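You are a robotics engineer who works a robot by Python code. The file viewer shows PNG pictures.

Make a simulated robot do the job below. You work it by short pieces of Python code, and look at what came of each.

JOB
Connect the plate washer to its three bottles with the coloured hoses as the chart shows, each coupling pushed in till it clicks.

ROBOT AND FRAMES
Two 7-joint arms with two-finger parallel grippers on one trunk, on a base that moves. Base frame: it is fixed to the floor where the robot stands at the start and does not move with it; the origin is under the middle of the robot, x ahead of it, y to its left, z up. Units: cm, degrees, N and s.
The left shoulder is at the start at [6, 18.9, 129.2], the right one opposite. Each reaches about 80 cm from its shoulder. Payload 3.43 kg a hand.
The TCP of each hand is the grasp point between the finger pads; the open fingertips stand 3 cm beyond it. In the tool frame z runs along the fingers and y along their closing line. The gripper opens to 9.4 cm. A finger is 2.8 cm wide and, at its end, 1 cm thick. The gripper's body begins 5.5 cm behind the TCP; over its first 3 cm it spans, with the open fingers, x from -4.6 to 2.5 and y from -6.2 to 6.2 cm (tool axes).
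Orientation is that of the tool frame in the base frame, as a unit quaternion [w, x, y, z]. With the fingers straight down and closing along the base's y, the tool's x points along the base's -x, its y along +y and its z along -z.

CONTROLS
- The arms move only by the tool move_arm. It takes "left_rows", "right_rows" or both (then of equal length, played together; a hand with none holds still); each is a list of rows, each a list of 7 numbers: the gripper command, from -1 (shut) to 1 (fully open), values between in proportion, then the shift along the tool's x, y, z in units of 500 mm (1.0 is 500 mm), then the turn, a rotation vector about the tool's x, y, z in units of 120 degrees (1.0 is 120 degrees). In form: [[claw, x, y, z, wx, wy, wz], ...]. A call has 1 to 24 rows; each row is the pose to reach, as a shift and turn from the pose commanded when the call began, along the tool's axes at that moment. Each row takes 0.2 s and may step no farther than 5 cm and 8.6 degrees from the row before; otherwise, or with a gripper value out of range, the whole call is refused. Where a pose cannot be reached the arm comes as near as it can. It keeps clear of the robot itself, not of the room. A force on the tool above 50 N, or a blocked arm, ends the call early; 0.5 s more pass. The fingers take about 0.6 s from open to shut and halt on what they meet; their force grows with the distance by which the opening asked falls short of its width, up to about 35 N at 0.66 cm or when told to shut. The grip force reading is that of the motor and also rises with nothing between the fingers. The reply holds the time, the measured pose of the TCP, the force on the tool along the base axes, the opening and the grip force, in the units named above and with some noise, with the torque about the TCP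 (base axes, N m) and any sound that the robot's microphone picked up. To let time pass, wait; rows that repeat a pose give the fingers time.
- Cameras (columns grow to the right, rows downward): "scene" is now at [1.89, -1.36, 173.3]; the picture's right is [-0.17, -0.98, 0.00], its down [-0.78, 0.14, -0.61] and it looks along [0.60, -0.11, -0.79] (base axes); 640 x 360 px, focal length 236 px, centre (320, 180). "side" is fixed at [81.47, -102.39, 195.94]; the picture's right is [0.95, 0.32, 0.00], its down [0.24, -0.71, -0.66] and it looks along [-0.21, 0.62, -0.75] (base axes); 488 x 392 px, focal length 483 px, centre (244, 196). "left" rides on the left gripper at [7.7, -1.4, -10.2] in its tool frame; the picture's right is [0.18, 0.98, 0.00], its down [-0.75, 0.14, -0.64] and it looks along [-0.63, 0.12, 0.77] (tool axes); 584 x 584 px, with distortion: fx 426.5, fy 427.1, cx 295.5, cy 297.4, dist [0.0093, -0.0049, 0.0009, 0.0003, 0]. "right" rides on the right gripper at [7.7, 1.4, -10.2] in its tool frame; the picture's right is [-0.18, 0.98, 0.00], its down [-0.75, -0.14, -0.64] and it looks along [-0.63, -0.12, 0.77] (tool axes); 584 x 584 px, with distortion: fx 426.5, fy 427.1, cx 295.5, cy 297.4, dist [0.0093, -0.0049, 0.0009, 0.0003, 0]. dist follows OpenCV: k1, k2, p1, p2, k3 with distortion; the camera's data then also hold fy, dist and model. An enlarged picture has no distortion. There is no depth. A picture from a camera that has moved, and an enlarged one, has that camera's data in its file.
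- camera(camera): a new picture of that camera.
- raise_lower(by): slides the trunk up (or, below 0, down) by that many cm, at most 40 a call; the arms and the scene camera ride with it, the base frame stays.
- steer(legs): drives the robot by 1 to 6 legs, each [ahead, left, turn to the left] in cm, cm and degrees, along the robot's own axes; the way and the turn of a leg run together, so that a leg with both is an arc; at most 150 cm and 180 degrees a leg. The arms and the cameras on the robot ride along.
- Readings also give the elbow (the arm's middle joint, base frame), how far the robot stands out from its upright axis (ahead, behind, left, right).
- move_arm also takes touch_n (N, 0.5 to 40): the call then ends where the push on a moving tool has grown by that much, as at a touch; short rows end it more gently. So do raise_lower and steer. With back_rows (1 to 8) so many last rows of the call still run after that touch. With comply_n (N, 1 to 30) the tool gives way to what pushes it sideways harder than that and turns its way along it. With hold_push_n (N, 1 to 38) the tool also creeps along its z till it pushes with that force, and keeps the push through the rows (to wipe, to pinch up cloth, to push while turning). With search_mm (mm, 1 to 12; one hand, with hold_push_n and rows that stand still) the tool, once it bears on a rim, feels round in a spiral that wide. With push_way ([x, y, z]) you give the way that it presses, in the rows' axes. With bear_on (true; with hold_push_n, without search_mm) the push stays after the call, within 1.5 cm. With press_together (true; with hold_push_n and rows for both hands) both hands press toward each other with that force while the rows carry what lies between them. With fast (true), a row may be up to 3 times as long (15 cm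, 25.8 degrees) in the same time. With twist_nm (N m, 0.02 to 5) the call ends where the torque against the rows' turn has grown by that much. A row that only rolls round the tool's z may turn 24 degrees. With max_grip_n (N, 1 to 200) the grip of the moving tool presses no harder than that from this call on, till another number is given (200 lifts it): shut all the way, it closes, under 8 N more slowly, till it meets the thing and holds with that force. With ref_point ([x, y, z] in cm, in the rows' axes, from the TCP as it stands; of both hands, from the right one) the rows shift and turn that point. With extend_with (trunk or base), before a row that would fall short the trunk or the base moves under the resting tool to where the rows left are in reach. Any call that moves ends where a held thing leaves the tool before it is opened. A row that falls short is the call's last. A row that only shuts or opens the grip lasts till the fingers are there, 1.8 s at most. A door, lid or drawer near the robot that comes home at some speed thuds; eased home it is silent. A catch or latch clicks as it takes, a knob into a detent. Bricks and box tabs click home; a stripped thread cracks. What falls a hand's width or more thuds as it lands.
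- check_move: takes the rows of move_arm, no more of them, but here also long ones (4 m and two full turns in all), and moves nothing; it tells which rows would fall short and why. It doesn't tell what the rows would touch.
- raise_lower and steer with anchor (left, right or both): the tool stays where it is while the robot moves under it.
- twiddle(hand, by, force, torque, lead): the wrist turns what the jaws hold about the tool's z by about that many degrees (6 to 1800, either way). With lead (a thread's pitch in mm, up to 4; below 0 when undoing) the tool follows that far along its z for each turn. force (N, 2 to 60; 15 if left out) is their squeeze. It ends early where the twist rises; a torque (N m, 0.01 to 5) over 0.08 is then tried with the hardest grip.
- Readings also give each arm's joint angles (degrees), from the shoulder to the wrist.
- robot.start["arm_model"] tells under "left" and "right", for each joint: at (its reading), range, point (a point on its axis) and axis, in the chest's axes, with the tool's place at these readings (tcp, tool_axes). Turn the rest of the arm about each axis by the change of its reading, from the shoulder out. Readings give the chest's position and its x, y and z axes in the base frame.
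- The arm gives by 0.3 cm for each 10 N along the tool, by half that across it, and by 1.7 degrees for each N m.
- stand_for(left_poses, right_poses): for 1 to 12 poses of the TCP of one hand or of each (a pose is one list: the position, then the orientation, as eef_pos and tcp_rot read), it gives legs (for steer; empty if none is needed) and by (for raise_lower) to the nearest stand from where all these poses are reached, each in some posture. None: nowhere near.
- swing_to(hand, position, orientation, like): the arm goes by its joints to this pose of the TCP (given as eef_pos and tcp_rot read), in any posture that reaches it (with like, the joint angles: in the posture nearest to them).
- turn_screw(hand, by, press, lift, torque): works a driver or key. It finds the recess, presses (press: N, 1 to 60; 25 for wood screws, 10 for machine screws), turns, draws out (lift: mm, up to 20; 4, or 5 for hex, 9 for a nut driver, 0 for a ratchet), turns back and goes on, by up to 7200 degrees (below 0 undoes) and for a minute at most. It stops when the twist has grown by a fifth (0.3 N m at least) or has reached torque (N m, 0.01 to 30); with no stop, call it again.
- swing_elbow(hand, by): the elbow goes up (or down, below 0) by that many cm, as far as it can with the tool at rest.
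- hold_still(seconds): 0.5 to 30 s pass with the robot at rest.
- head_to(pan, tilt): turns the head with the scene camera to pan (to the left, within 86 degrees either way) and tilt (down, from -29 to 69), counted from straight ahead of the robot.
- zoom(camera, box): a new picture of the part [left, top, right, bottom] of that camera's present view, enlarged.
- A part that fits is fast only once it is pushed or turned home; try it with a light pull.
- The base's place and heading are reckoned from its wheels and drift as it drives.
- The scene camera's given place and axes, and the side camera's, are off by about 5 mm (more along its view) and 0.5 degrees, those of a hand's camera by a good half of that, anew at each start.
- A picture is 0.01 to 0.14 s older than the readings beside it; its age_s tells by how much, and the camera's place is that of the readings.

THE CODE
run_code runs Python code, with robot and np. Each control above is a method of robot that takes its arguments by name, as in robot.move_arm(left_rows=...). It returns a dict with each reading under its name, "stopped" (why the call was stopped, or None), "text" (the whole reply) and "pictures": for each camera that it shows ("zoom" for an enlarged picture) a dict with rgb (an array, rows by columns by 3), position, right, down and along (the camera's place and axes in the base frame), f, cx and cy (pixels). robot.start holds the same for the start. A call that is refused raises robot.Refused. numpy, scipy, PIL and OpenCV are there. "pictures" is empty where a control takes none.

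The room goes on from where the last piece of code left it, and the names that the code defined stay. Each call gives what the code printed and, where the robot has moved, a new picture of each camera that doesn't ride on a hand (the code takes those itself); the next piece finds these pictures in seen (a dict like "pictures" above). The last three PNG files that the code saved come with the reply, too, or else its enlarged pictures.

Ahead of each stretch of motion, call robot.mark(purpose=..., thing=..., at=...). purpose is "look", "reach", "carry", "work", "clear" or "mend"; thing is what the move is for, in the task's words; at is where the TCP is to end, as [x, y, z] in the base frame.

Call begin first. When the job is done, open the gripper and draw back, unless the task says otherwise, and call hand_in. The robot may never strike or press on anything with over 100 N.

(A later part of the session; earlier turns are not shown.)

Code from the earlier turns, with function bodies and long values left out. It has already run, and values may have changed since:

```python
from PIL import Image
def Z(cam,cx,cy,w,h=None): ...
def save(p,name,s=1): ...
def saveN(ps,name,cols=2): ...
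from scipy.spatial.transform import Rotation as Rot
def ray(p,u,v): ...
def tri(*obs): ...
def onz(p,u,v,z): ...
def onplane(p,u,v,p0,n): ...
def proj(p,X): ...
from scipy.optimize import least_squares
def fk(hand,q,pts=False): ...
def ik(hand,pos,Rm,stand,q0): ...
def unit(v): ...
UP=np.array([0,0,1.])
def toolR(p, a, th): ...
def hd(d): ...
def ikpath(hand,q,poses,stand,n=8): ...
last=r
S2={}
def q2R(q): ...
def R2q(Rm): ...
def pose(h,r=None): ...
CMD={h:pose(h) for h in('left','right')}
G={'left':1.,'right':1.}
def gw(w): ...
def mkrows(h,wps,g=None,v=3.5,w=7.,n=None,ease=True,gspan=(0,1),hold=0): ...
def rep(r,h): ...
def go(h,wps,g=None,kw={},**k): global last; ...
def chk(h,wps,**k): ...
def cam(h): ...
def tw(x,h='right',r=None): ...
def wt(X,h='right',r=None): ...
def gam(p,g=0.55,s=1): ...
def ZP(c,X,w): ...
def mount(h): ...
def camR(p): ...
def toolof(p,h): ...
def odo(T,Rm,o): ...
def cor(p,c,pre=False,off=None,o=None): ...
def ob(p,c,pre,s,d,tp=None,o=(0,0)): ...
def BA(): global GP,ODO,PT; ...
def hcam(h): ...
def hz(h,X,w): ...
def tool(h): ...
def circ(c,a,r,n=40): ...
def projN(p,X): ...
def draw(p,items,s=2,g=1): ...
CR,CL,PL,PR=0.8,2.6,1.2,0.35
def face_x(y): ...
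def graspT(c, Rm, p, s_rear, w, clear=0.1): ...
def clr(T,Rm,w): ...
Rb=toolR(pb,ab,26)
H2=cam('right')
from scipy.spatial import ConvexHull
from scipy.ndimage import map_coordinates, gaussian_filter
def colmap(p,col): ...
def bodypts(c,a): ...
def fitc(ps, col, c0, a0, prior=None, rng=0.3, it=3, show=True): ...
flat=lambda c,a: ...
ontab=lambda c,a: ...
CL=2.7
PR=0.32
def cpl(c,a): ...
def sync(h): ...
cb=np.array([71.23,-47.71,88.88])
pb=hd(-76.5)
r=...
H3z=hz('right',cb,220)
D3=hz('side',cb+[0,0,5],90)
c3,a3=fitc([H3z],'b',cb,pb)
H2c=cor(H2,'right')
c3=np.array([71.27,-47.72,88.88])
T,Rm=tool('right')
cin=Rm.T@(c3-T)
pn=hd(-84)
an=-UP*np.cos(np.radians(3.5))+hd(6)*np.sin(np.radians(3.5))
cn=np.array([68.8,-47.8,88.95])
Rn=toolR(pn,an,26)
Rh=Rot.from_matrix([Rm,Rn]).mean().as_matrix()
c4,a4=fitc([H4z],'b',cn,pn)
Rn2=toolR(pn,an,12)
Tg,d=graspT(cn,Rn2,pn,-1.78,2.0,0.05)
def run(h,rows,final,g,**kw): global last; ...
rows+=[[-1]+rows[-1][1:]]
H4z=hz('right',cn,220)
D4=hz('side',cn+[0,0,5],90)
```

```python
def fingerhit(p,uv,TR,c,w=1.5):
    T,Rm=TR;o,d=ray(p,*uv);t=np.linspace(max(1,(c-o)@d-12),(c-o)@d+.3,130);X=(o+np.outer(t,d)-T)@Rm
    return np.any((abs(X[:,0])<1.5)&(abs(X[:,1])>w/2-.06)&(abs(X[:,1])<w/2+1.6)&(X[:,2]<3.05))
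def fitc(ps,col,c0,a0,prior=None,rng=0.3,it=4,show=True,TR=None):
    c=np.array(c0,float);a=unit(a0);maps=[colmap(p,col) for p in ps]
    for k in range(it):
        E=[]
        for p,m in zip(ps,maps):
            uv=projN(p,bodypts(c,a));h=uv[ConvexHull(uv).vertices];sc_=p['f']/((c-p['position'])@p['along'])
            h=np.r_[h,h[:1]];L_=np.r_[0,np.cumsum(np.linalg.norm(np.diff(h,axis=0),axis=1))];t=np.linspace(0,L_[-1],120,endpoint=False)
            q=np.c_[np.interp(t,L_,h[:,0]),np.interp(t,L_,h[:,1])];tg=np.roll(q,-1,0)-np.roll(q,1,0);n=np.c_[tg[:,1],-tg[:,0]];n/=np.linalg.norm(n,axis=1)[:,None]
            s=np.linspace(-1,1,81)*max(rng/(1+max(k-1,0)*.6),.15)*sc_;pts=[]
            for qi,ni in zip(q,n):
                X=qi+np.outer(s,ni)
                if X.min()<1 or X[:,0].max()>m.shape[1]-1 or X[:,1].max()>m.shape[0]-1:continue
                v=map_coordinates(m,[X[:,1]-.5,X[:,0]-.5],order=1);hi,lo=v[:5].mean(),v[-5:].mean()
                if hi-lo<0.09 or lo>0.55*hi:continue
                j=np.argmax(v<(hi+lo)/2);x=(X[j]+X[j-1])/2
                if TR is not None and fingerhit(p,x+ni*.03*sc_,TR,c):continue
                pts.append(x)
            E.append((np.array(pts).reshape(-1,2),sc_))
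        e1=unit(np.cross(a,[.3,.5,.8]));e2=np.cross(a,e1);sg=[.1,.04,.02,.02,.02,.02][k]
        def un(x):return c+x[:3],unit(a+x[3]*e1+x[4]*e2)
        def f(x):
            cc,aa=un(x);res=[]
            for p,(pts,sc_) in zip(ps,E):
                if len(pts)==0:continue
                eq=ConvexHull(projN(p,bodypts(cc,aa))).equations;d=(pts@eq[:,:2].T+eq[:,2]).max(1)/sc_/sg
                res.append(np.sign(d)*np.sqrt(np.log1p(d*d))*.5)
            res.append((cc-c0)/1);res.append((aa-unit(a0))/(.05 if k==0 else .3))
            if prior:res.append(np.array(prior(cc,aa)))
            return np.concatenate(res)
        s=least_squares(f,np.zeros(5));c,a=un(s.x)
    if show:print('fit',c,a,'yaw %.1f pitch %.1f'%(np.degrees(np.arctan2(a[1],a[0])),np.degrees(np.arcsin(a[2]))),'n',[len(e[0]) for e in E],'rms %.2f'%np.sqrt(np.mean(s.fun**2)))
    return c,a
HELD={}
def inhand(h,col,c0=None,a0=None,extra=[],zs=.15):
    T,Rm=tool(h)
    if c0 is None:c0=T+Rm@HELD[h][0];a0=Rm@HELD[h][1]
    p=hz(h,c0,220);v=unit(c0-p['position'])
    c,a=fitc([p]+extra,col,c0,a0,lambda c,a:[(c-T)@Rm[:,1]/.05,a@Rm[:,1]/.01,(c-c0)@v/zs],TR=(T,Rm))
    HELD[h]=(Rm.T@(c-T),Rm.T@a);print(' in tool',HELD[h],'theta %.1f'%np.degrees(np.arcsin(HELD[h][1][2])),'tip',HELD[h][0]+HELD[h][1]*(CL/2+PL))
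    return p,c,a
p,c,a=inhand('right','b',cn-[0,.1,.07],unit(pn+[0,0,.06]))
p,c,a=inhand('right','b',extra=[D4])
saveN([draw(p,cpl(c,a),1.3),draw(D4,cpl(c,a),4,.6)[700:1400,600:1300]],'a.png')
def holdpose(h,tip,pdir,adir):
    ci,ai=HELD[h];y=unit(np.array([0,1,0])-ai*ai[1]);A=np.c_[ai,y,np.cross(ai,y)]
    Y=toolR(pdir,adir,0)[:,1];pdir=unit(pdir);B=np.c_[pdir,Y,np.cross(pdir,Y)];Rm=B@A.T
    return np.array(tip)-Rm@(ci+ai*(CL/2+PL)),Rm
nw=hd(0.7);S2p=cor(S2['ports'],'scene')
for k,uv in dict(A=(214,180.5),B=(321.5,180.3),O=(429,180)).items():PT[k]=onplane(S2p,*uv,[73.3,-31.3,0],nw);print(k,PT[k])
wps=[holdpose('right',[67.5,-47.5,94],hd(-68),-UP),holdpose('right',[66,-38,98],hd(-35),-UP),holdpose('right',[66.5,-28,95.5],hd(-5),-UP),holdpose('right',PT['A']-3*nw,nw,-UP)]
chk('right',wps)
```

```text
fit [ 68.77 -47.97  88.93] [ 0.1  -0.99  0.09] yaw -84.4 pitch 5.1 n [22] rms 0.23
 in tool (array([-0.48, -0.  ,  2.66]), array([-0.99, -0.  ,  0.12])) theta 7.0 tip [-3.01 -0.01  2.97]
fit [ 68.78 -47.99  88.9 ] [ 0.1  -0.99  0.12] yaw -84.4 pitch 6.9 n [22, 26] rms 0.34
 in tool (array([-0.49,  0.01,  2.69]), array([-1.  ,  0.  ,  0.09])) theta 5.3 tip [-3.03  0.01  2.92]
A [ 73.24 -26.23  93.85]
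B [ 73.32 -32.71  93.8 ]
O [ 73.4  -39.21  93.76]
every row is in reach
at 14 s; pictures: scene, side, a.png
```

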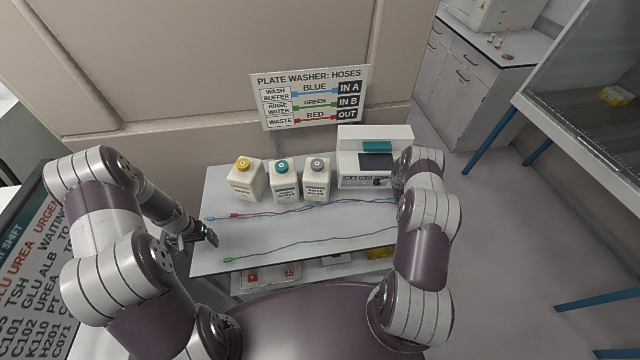

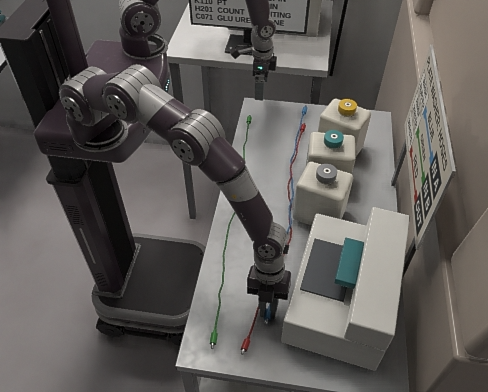

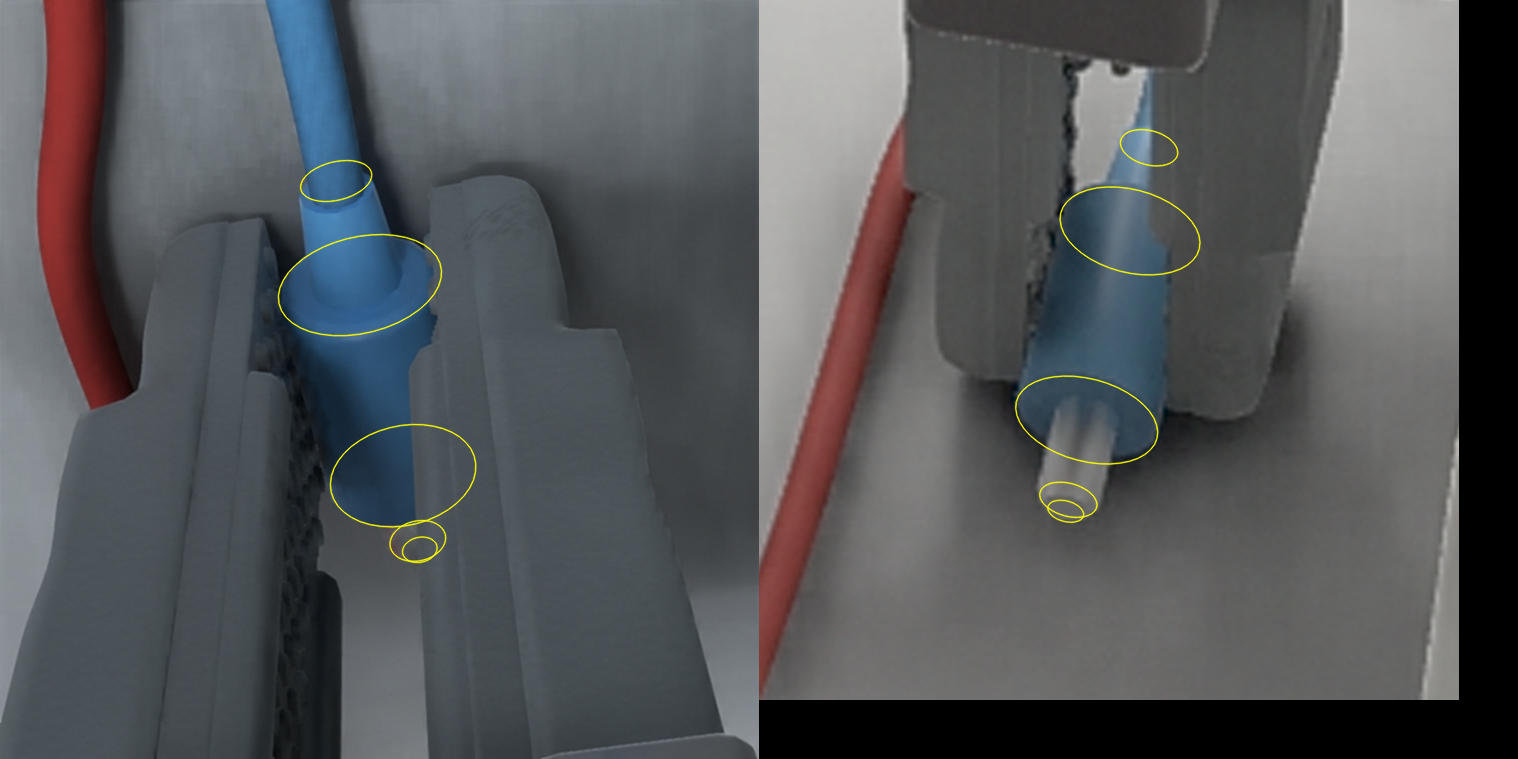

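```python
robot.mark(purpose='carry',thing='blue hose coupling to IN A',at=holdpose('right',PT['A'],nw,-UP)[0].tolist())
go('right',wps,v=2.8)
H5=cam('right');H5z=hz('right',PT['A']-2.5*nw,200);D5=hz('side',PT['A']-5*nw,60);S5=hz('scene',PT['A']-4*nw,50)
T,Rm=tool('right');c,a=T+Rm@HELD['right'][0],Rm@HELD['right'][1]
port=lambda X,n:[(X,n,.35),(X,n,1.05)]
saveN([draw(H5z,cpl(c,a)+port(PT['A'],nw),1.3,.7),draw(D5,cpl(c,a),2,.6)],'a.png');saveN([H5,draw(S5,cpl(c,a),1.5)],'b.png')
```

```text
t 17.6 right pos [ 66.9  -26.28  96.24] err [-0.05  0.04 -0.24] ang [-0.38  0.1  -0.01] F [0.2, 0.2, -0.1] tq [-0.01, 0.05, -0.01] w 1.45 gf 34.9 
  q [4.9, 51.5, 27.4, 72.1, -1.9, 23.9, 6.2] stopped None {"right joints allow a turn about the tool's z of": [160.0, -170.0]}
at 18 s; pictures: scene, side, a.png, b.png
```

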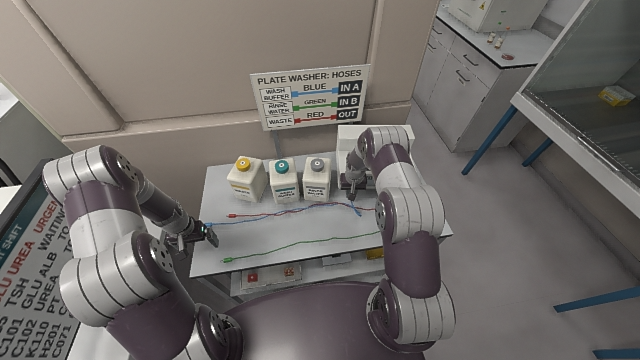

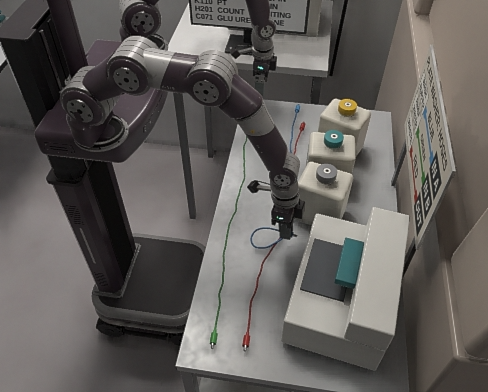

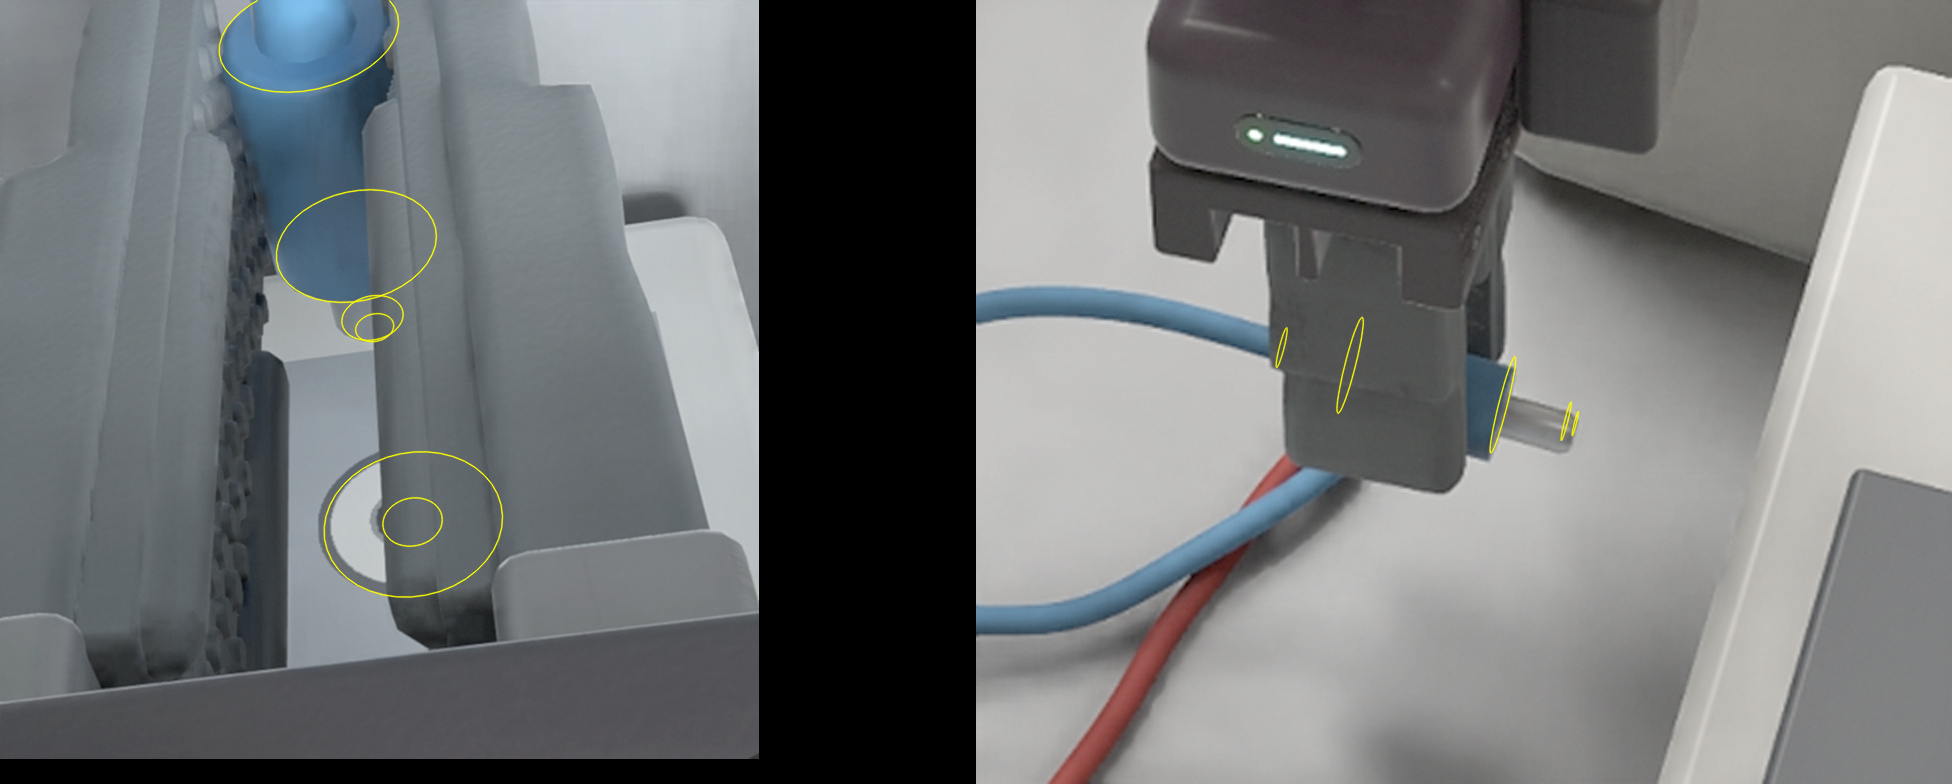

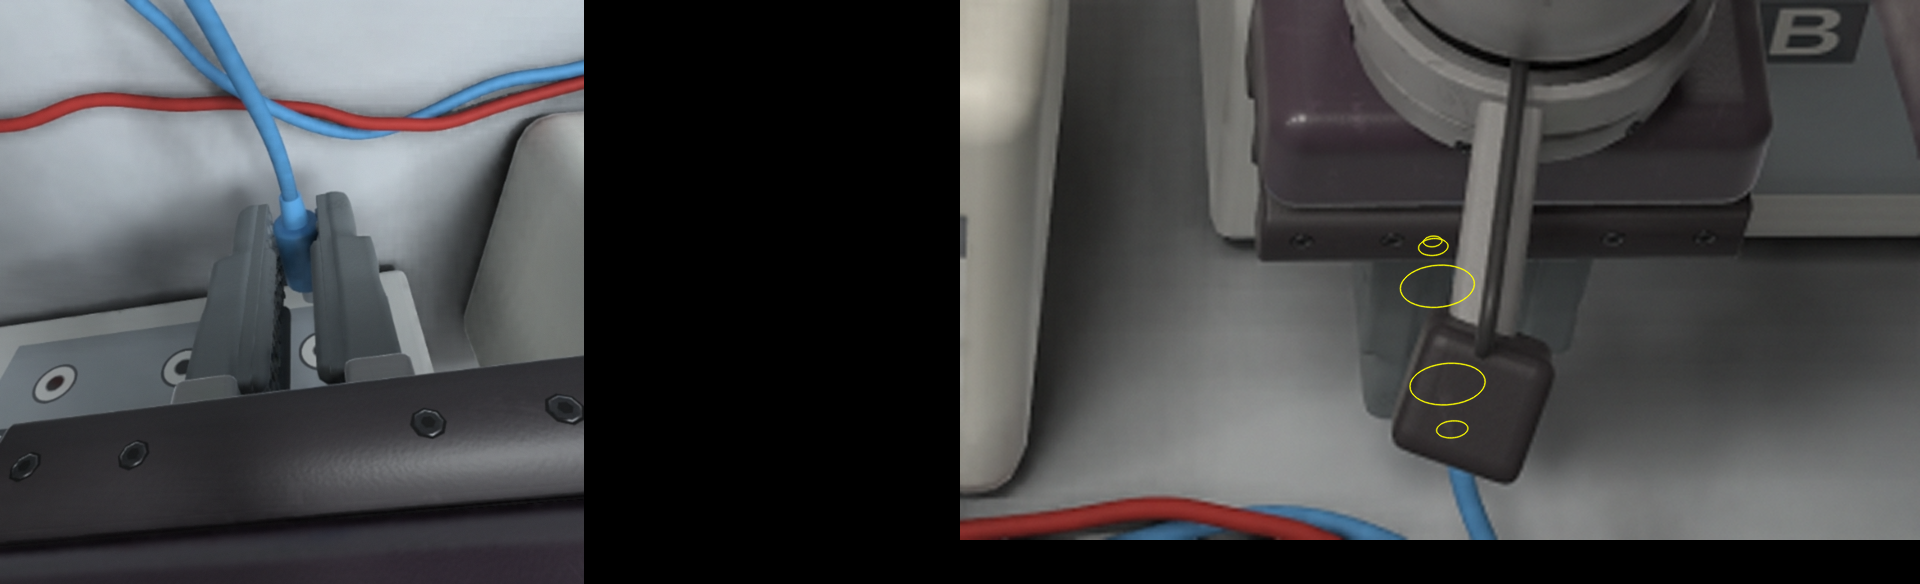

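```python
def fitring(p,X0,n,TR=None,r0=0.95,free=False,rng=.35,show=True):
    # edge between the white disc and its dark rim; returns centre on the plane and radius
    g=gaussian_filter(p['rgb'].astype(float).min(2),1);X=np.array(X0,float);n=unit(n);e=unit(np.cross(n,[.3,.5,.8]));f=np.cross(n,e);r=r0
    for k in range(4):
        pts=[];ws=[]
        for t in np.linspace(0,2*np.pi,90,endpoint=False):
            d=np.cos(t)*e+np.sin(t)*f;s=r+np.linspace(-1,1,61)*(rng if k<2 else .12);uv=projN(p,X+np.outer(s,d))
            if uv.min()<1 or uv[:,0].max()>g.shape[1]-1 or uv[:,1].max()>g.shape[0]-1:continue
            v=map_coordinates(g,[uv[:,1]-.5,uv[:,0]-.5],order=1);dv=gaussian_filter(np.gradient(v),2);j=np.argmin(dv)
            if TR is not None and fingerhit(p,uv[min(j+4,60)],TR,X,1.3):continue
            Y=X+s[j]*d-X0;pts.append([Y@e,Y@f]);ws.append(-dv[j])
        pts=np.array(pts);ws=np.array(ws);pts=pts[ws>.6*np.percentile(ws,85)]
        s=least_squares(lambda x:np.r_[np.linalg.norm(pts-x[:2],axis=1)-x[2],(x[2]-r0)*(0 if free else 30)],[(X-X0)@e,(X-X0)@f,r],loss='cauchy',f_scale=[.1,.04,.02,.02][k])
        X=X0+s.x[0]*e+s.x[1]*f;r=s.x[2]
    if show:print('ring',X,'r %.3f n %d med %.3f'%(r,len(pts),np.median(abs(s.fun))))
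    return X,r
TR=tool('right');ims=[];RG={}
for k in'ABO':
    p=hz('right',PT[k],100);X,r=fitring(p,PT[k],nw,TR,free=True);RG[k]=(p,X);ims.append(draw(p,[(X,nw,r),(X,nw,.33)],1,.8))
    Xs,rs_=fitring(S2p,PT[k],nw,free=True)
    print(k,tri((p,*proj(p,X)),(S2p,*proj(S2p,Xs))))
saveN(ims,'a.png',3)
T,Rm=TR
for x,uv in[((.7,-4.81,-8.93),(1254,134)),((2.35,-4.71,-5.62),(1154,251)),((-2.35,-4.71,-5.62),(1458,309))]:
    o,d=ray(D5,(uv[0]-976)/2,uv[1]/2);X=T+Rm@x;print('side sees offset',o+d*((X-o)@d)-X)
print('tip side',Rm.T@(onplane(D5,(1573-976)/2,432/2,T,Rm[:,1])-T))
D5b=hz('side',T+Rm@[-1,0,2.7],30);Hp=hz('right',T+Rm@[-2.5,0,2.7],100)
saveN([draw(D5b,cpl(c,a),1.6,.7),draw(Hp,cpl(c,a),1.3,.7)],'b.png')
```

```text
ring [ 73.24 -26.25  93.77] r 0.942 n 35 med 0.000
ring [ 73.24 -26.26  93.8 ] r 0.920 n 69 med 0.009
A (array([ 73.29, -26.26,  93.73]), [0.0, 0.0])
ring [ 73.32 -32.77  93.76] r 0.939 n 46 med 0.000
ring [ 73.32 -32.74  93.78] r 0.924 n 61 med 0.008
B (array([ 73.31, -32.75,  93.77]), [0.02, 0.02])
ring [ 73.4  -39.29  93.74] r 0.945 n 90 med 0.000
ring [ 73.4  -39.23  93.76] r 0.925 n 52 med 0.004
O (array([ 73.35, -39.22,  93.8 ]), [0.02, 0.02])
side sees offset [ 0.12 -0.1  -0.1 ]
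side sees offset [ 0.07 -0.11 -0.1 ]
side sees offset [ 0.09 -0.09 -0.08]
tip side [-3.   -0.    3.13]
at 18 s; pictures: a.png, b.png
```

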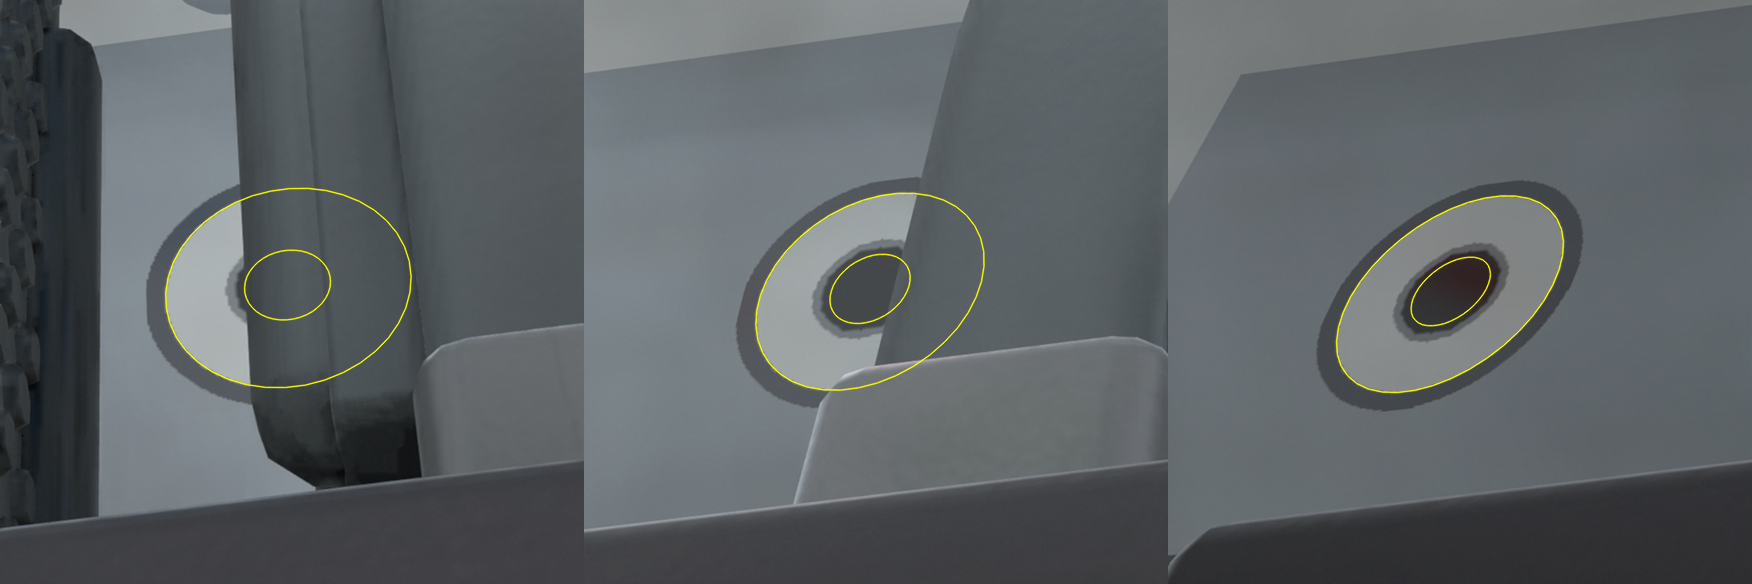

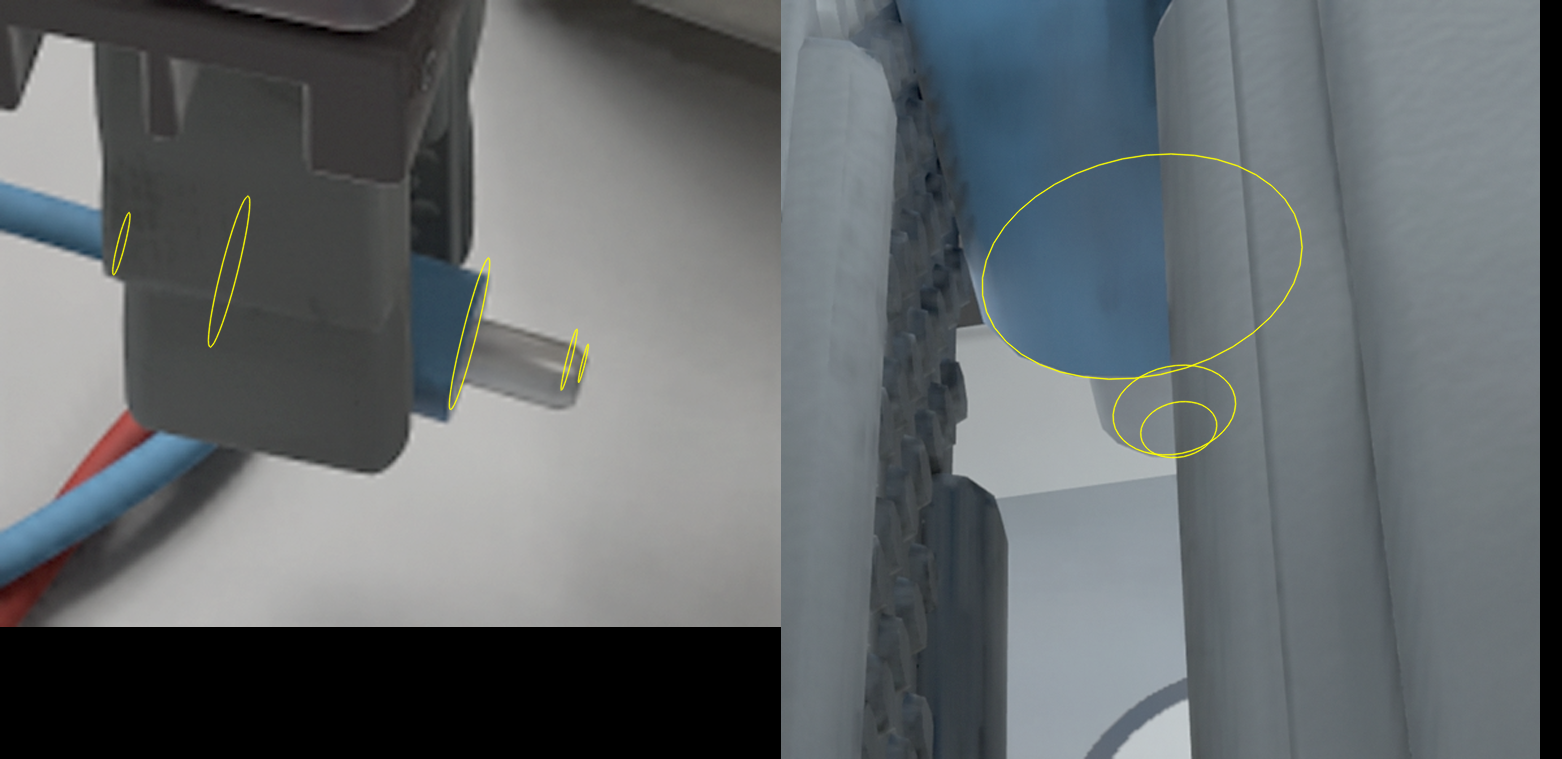

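```python
PR=0.35
def setheld(h,tip,th):
    ai=np.array([-np.cos(np.radians(th)),0,np.sin(np.radians(th))]);HELD[h]=(np.array(tip)-ai*(CL/2+PL),ai)
setheld('right',[-2.96,-0.04,2.92],7.3)
PT['A']=np.array([73.26,-26.25,93.76]);PT['B']=np.array([73.32,-32.76,93.76]);PT['O']=np.array([73.38,-39.27,93.76]);nw=hd(0.55)
sync('right')
go('right',[holdpose('right',PT['A']-0.35*nw,nw,-UP)],n=4)
def aim(h,k,n,name='a.png'):
    TR=tool(h);T,Rm=TR;c,a=T+Rm@HELD[h][0],Rm@HELD[h][1];tip=c+a*(CL/2+PL)
    p=hz(h,(PT[k]+tip)/2,130);X,r=fitring(p,PT[k],n,TR,r0=0.943);print('tip-hole (hand cam)',tip-X,' by readings',pose(h)[0]+tip-T-PT[k])
    d=hz('side',tip,36)
    saveN([draw(p,cpl(c,a)+[(X,n,r),(X,n,.37)],1.3,.7),draw(d,cpl(c,a)+[(X,n,r)],1.8,.7)],name)
    return X,p,d
X,p,d=aim('right','A',nw)
```

```text
t 19.0 right pos [ 69.73 -26.27  96.24] err [ 0.13 -0.02 -0.04] ang [-0.16 -0.15  0.13] F [-0.2, 0.4, -0.5] tq [0.01, 0.0, 0.0] w 1.45 gf 35.1 
  q [5.5, 55.2, 25.0, 67.1, -1.3, 25.2, 5.0] stopped None {"right joints allow a turn about the tool's z of": [160.0, -170.0]}
ring [ 73.26 -26.28  93.58] r 0.943 n 33 med 0.000
tip-hole (hand cam) [-0.38 -0.12  0.11]  by readings [-0.22 -0.02 -0.03]
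at 19 s; pictures: scene, side, a.png
```

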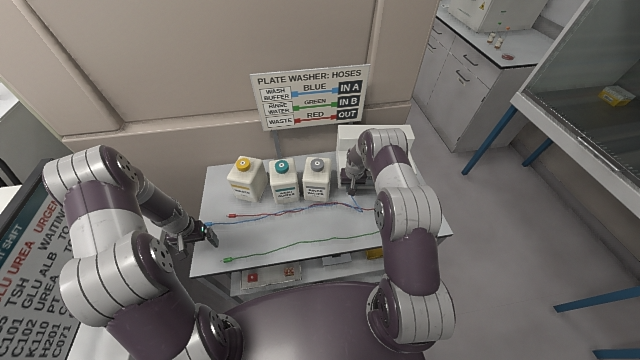

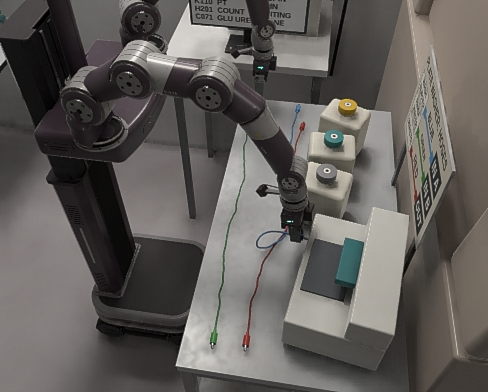

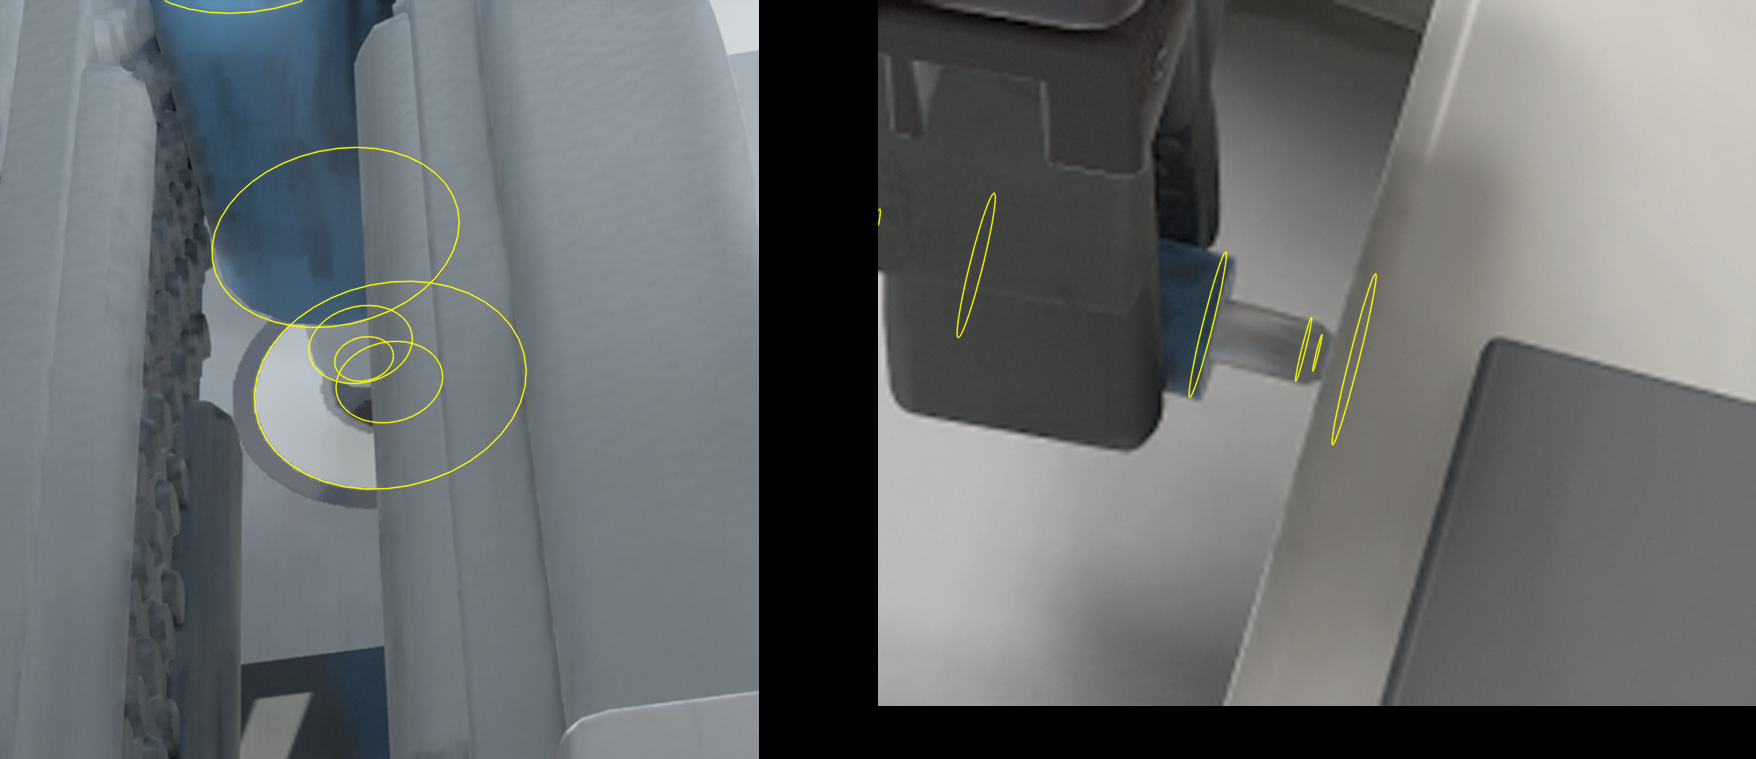

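```python
def push(h,n,corr,gap,over=0.3,tn=22):
    T,Rm=CMD[h];corr=np.array(corr,float);ds=np.r_[0.03,np.linspace(0,gap+PL+over,9)[1:]]
    rows=[[-1]+(Rm.T@(corr+n*s)/50).tolist()+[0,0,0] for s in ds]
    return run(h,rows,(T+corr+n*ds[-1],Rm),-1,touch_n=tn)
def tipdepth(h,k,n):
    T1,R1=pose(h);T2,R2=tool(h);t=HELD[h][0]+HELD[h][1]*(CL/2+PL)
    print('tip - hole',(T1+R1@t+T2+R2@t)/2-PT[k])
robot.mark(purpose='work',thing='blue hose coupling into IN A',at=holdpose('right',PT['A']+1.2*nw,nw,-UP)[0].tolist())
r=push('right',nw,[0,.1,.03],0.24);print(r['text'][-400:]);tipdepth('right','A',nw)
def look(h,k,name='a.png'):
    saveN([gam(hz(h,PT[k],170),.7,1.3),gam(hz('side',PT[k],40),.7,1.8)],name)
look('right','A')
```

```text
t 21.1 right pos [ 70.94 -26.26  96.23] err [-0.4  -0.13 -0.08] ang [-0.15  0.65  0.01] F [-8.1, -1.8, -1.8] tq [-0.03, 0.27, -0.05] w 1.45 gf 34.6 
  q [5.4, 58.7, 22.4, 63.0, -1.2, 29.3, 5.1] stopped None {"right joints allow a turn about the tool's z of": [160.0, -170.0]}
1.2, 29.3, 5.1]
right_elbow: [49.94, -27.73, 136.55]
right joints allow a turn about the tool's z of: [160.0, -170.0]
trunk travel left (down, up): [-86.4, 12.6]
robot x, y, heading: [11.12, -12.79, 9.8]
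stands out: [60.7, 24.7, 39.3, 28.9]
chest position: [10.99, -12.54, 129.16]
chest axes: [[0.9846, 0.1748, -0.0007], [-0.1748, 0.9846, -0.0005], [0.0006, 0.0006, 1.0]]
head pan, tilt: [-9.9, 52.3]
tip - hole [ 0.89 -0.06 -0.1 ]
at 21 s; pictures: scene, side, a.png
```

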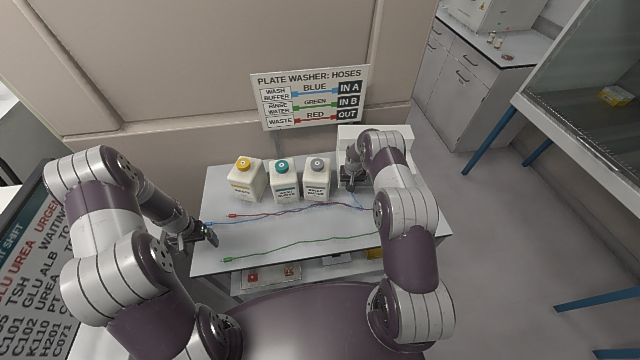

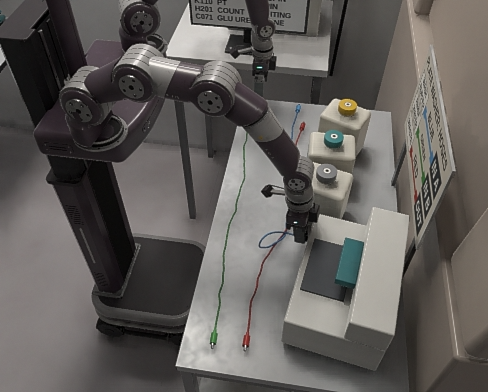

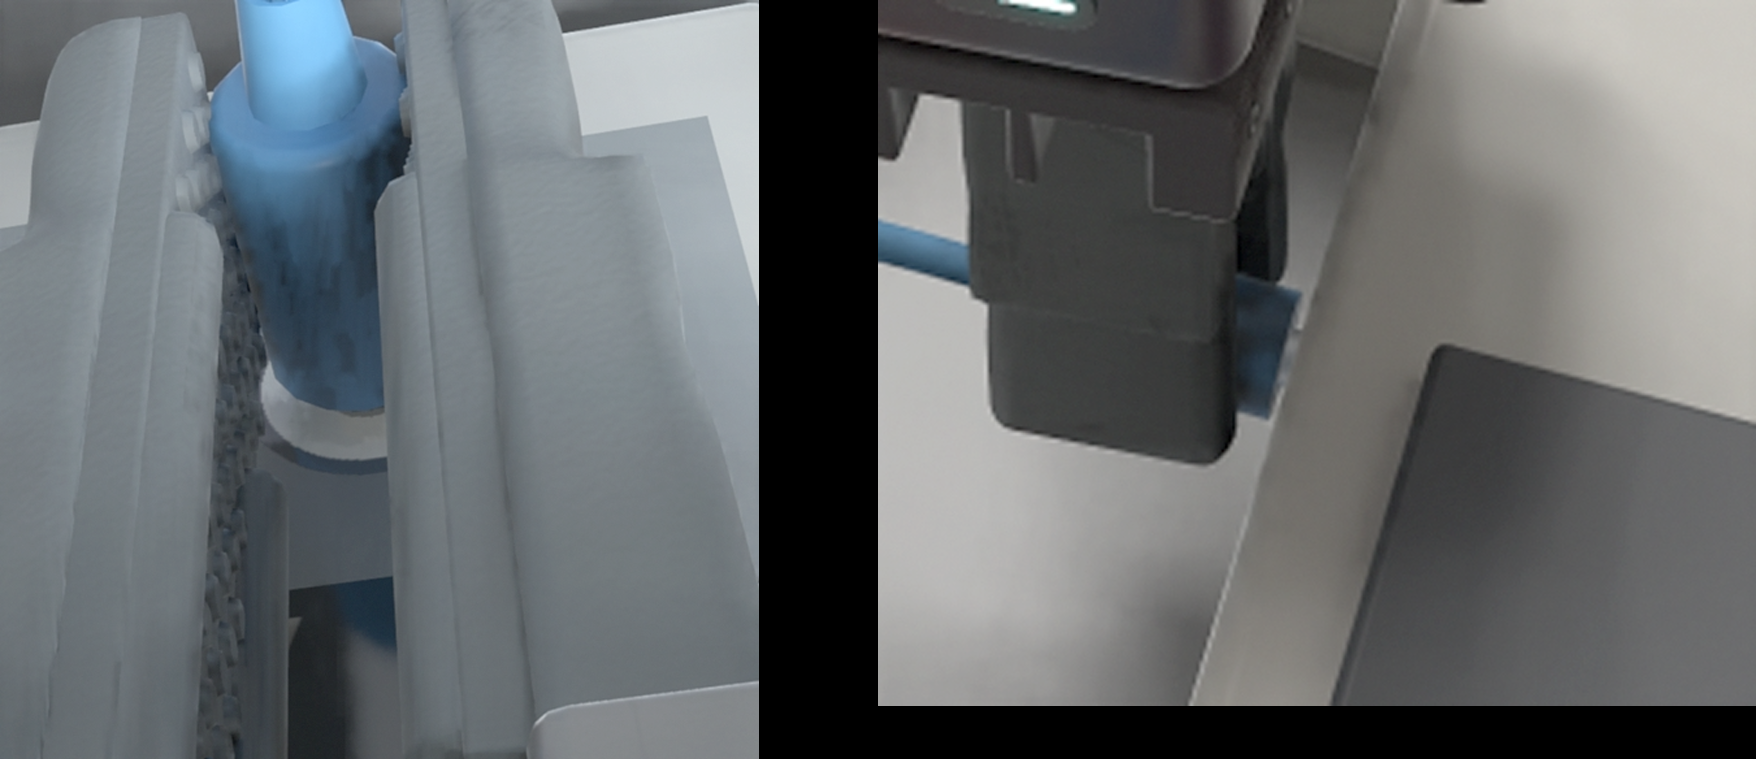

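```python
T,Rm=CMD['right']
r=go('right',[(T+0.9*nw+[0,-.05,0],Rm)],n=6,ease=False,kw=dict(touch_n=16));print(r['text'][-300:]);tipdepth('right','A',nw)
look('right','A')
```

```text
t 22.6 right pos [ 71.37 -26.29  96.31] err [-0.87 -0.12 -0.  ] ang [-0.27  1.11  0.01] F [-18.7, -1.1, 2.0] tq [-0.05, 0.34, 0.0] w 1.45 gf 35.1 
  q [5.5, 60.6, 21.0, 60.7, -1.1, 31.5, 4.8] stopped None {"right joints allow a turn about the tool's z of": [160.0, -170.0], 'heard': 'snap'}
70.0]
trunk travel left (down, up): [-86.4, 12.6]
robot x, y, heading: [11.11, -12.79, 9.8]
stands out: [61.3, 24.7, 39.4, 29.0]
chest position: [10.76, -12.59, 129.13]
chest axes: [[0.9846, 0.1748, 0.0011], [-0.1748, 0.9846, -0.0008], [-0.0012, 0.0006, 1.0]]
head pan, tilt: [-9.9, 52.3]
heard: snap
tip - hole [ 1.32  0.01 -0.07]
at 23 s; pictures: scene, side, a.png
```

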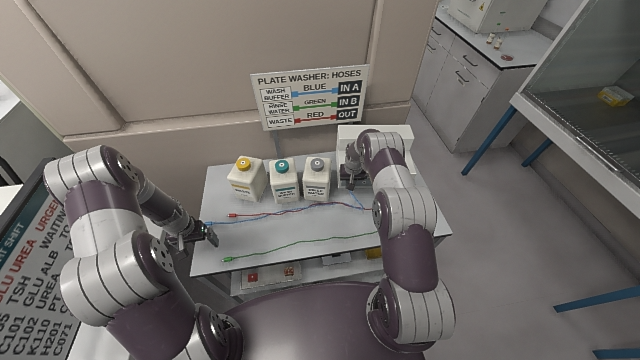

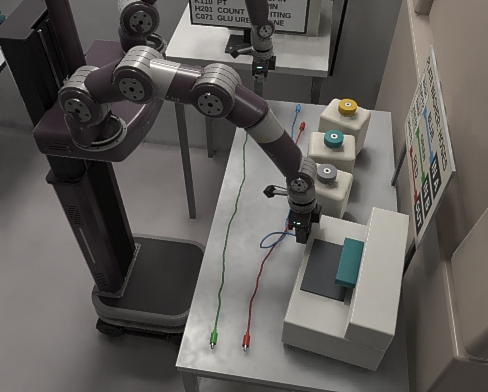

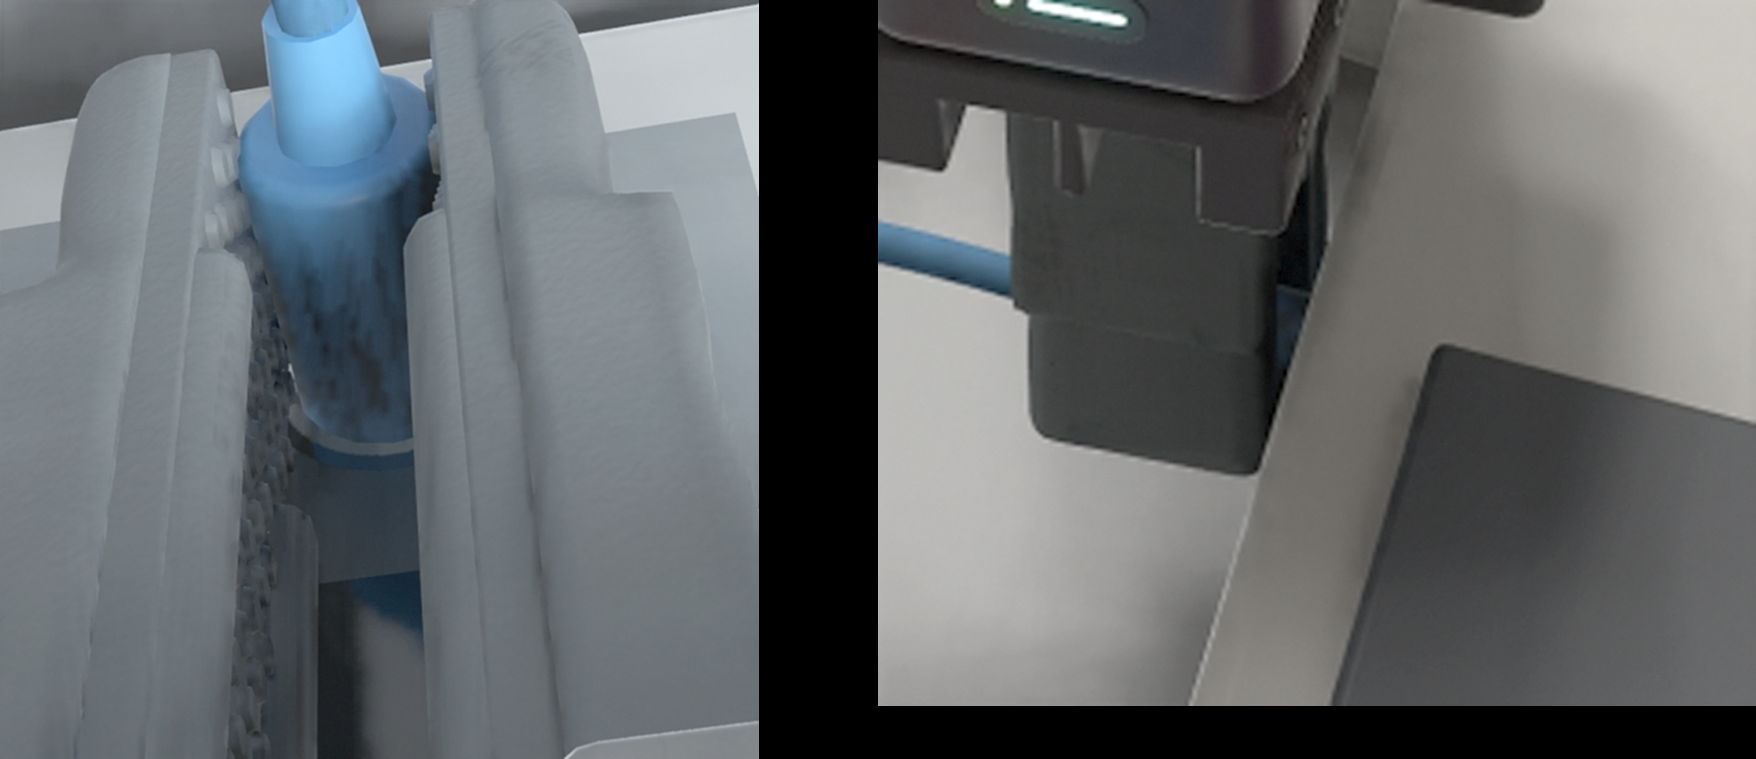

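```python
T,Rm=CMD['right']
r=go('right',[(T-1.5*nw,Rm)],n=3,hold=2);tipdepth('right','A',nw)
look('right','A')
Dr=hz('side',[64,-56,89],70);Sm=hz('scene',[62,-15,89],170);saveN([gam(Dr,.8,1.5),gam(Sm,.8,1.6)],'b.png')
```

```text
t 23.8 right pos [ 71.16 -26.3   96.08] err [ 0.42 -0.12 -0.23] ang [-0.04 -0.38  0.14] F [9.5, -0.1, -7.5] tq [0.02, 0.03, 0.02] w 1.45 gf 34.8 
  q [5.5, 57.1, 23.5, 64.6, -1.2, 26.9, 5.0] stopped None {'left_mean force': [-0.2, -0.14, -0.11], 'right_mean force': [9.13, -0.58, -6.48], "right joints allow a turn about the tool's z of": [160.0, -170.0]}
tip - hole [ 1.18 -0.04 -0.15]
at 24 s; pictures: scene, side, a.png
```

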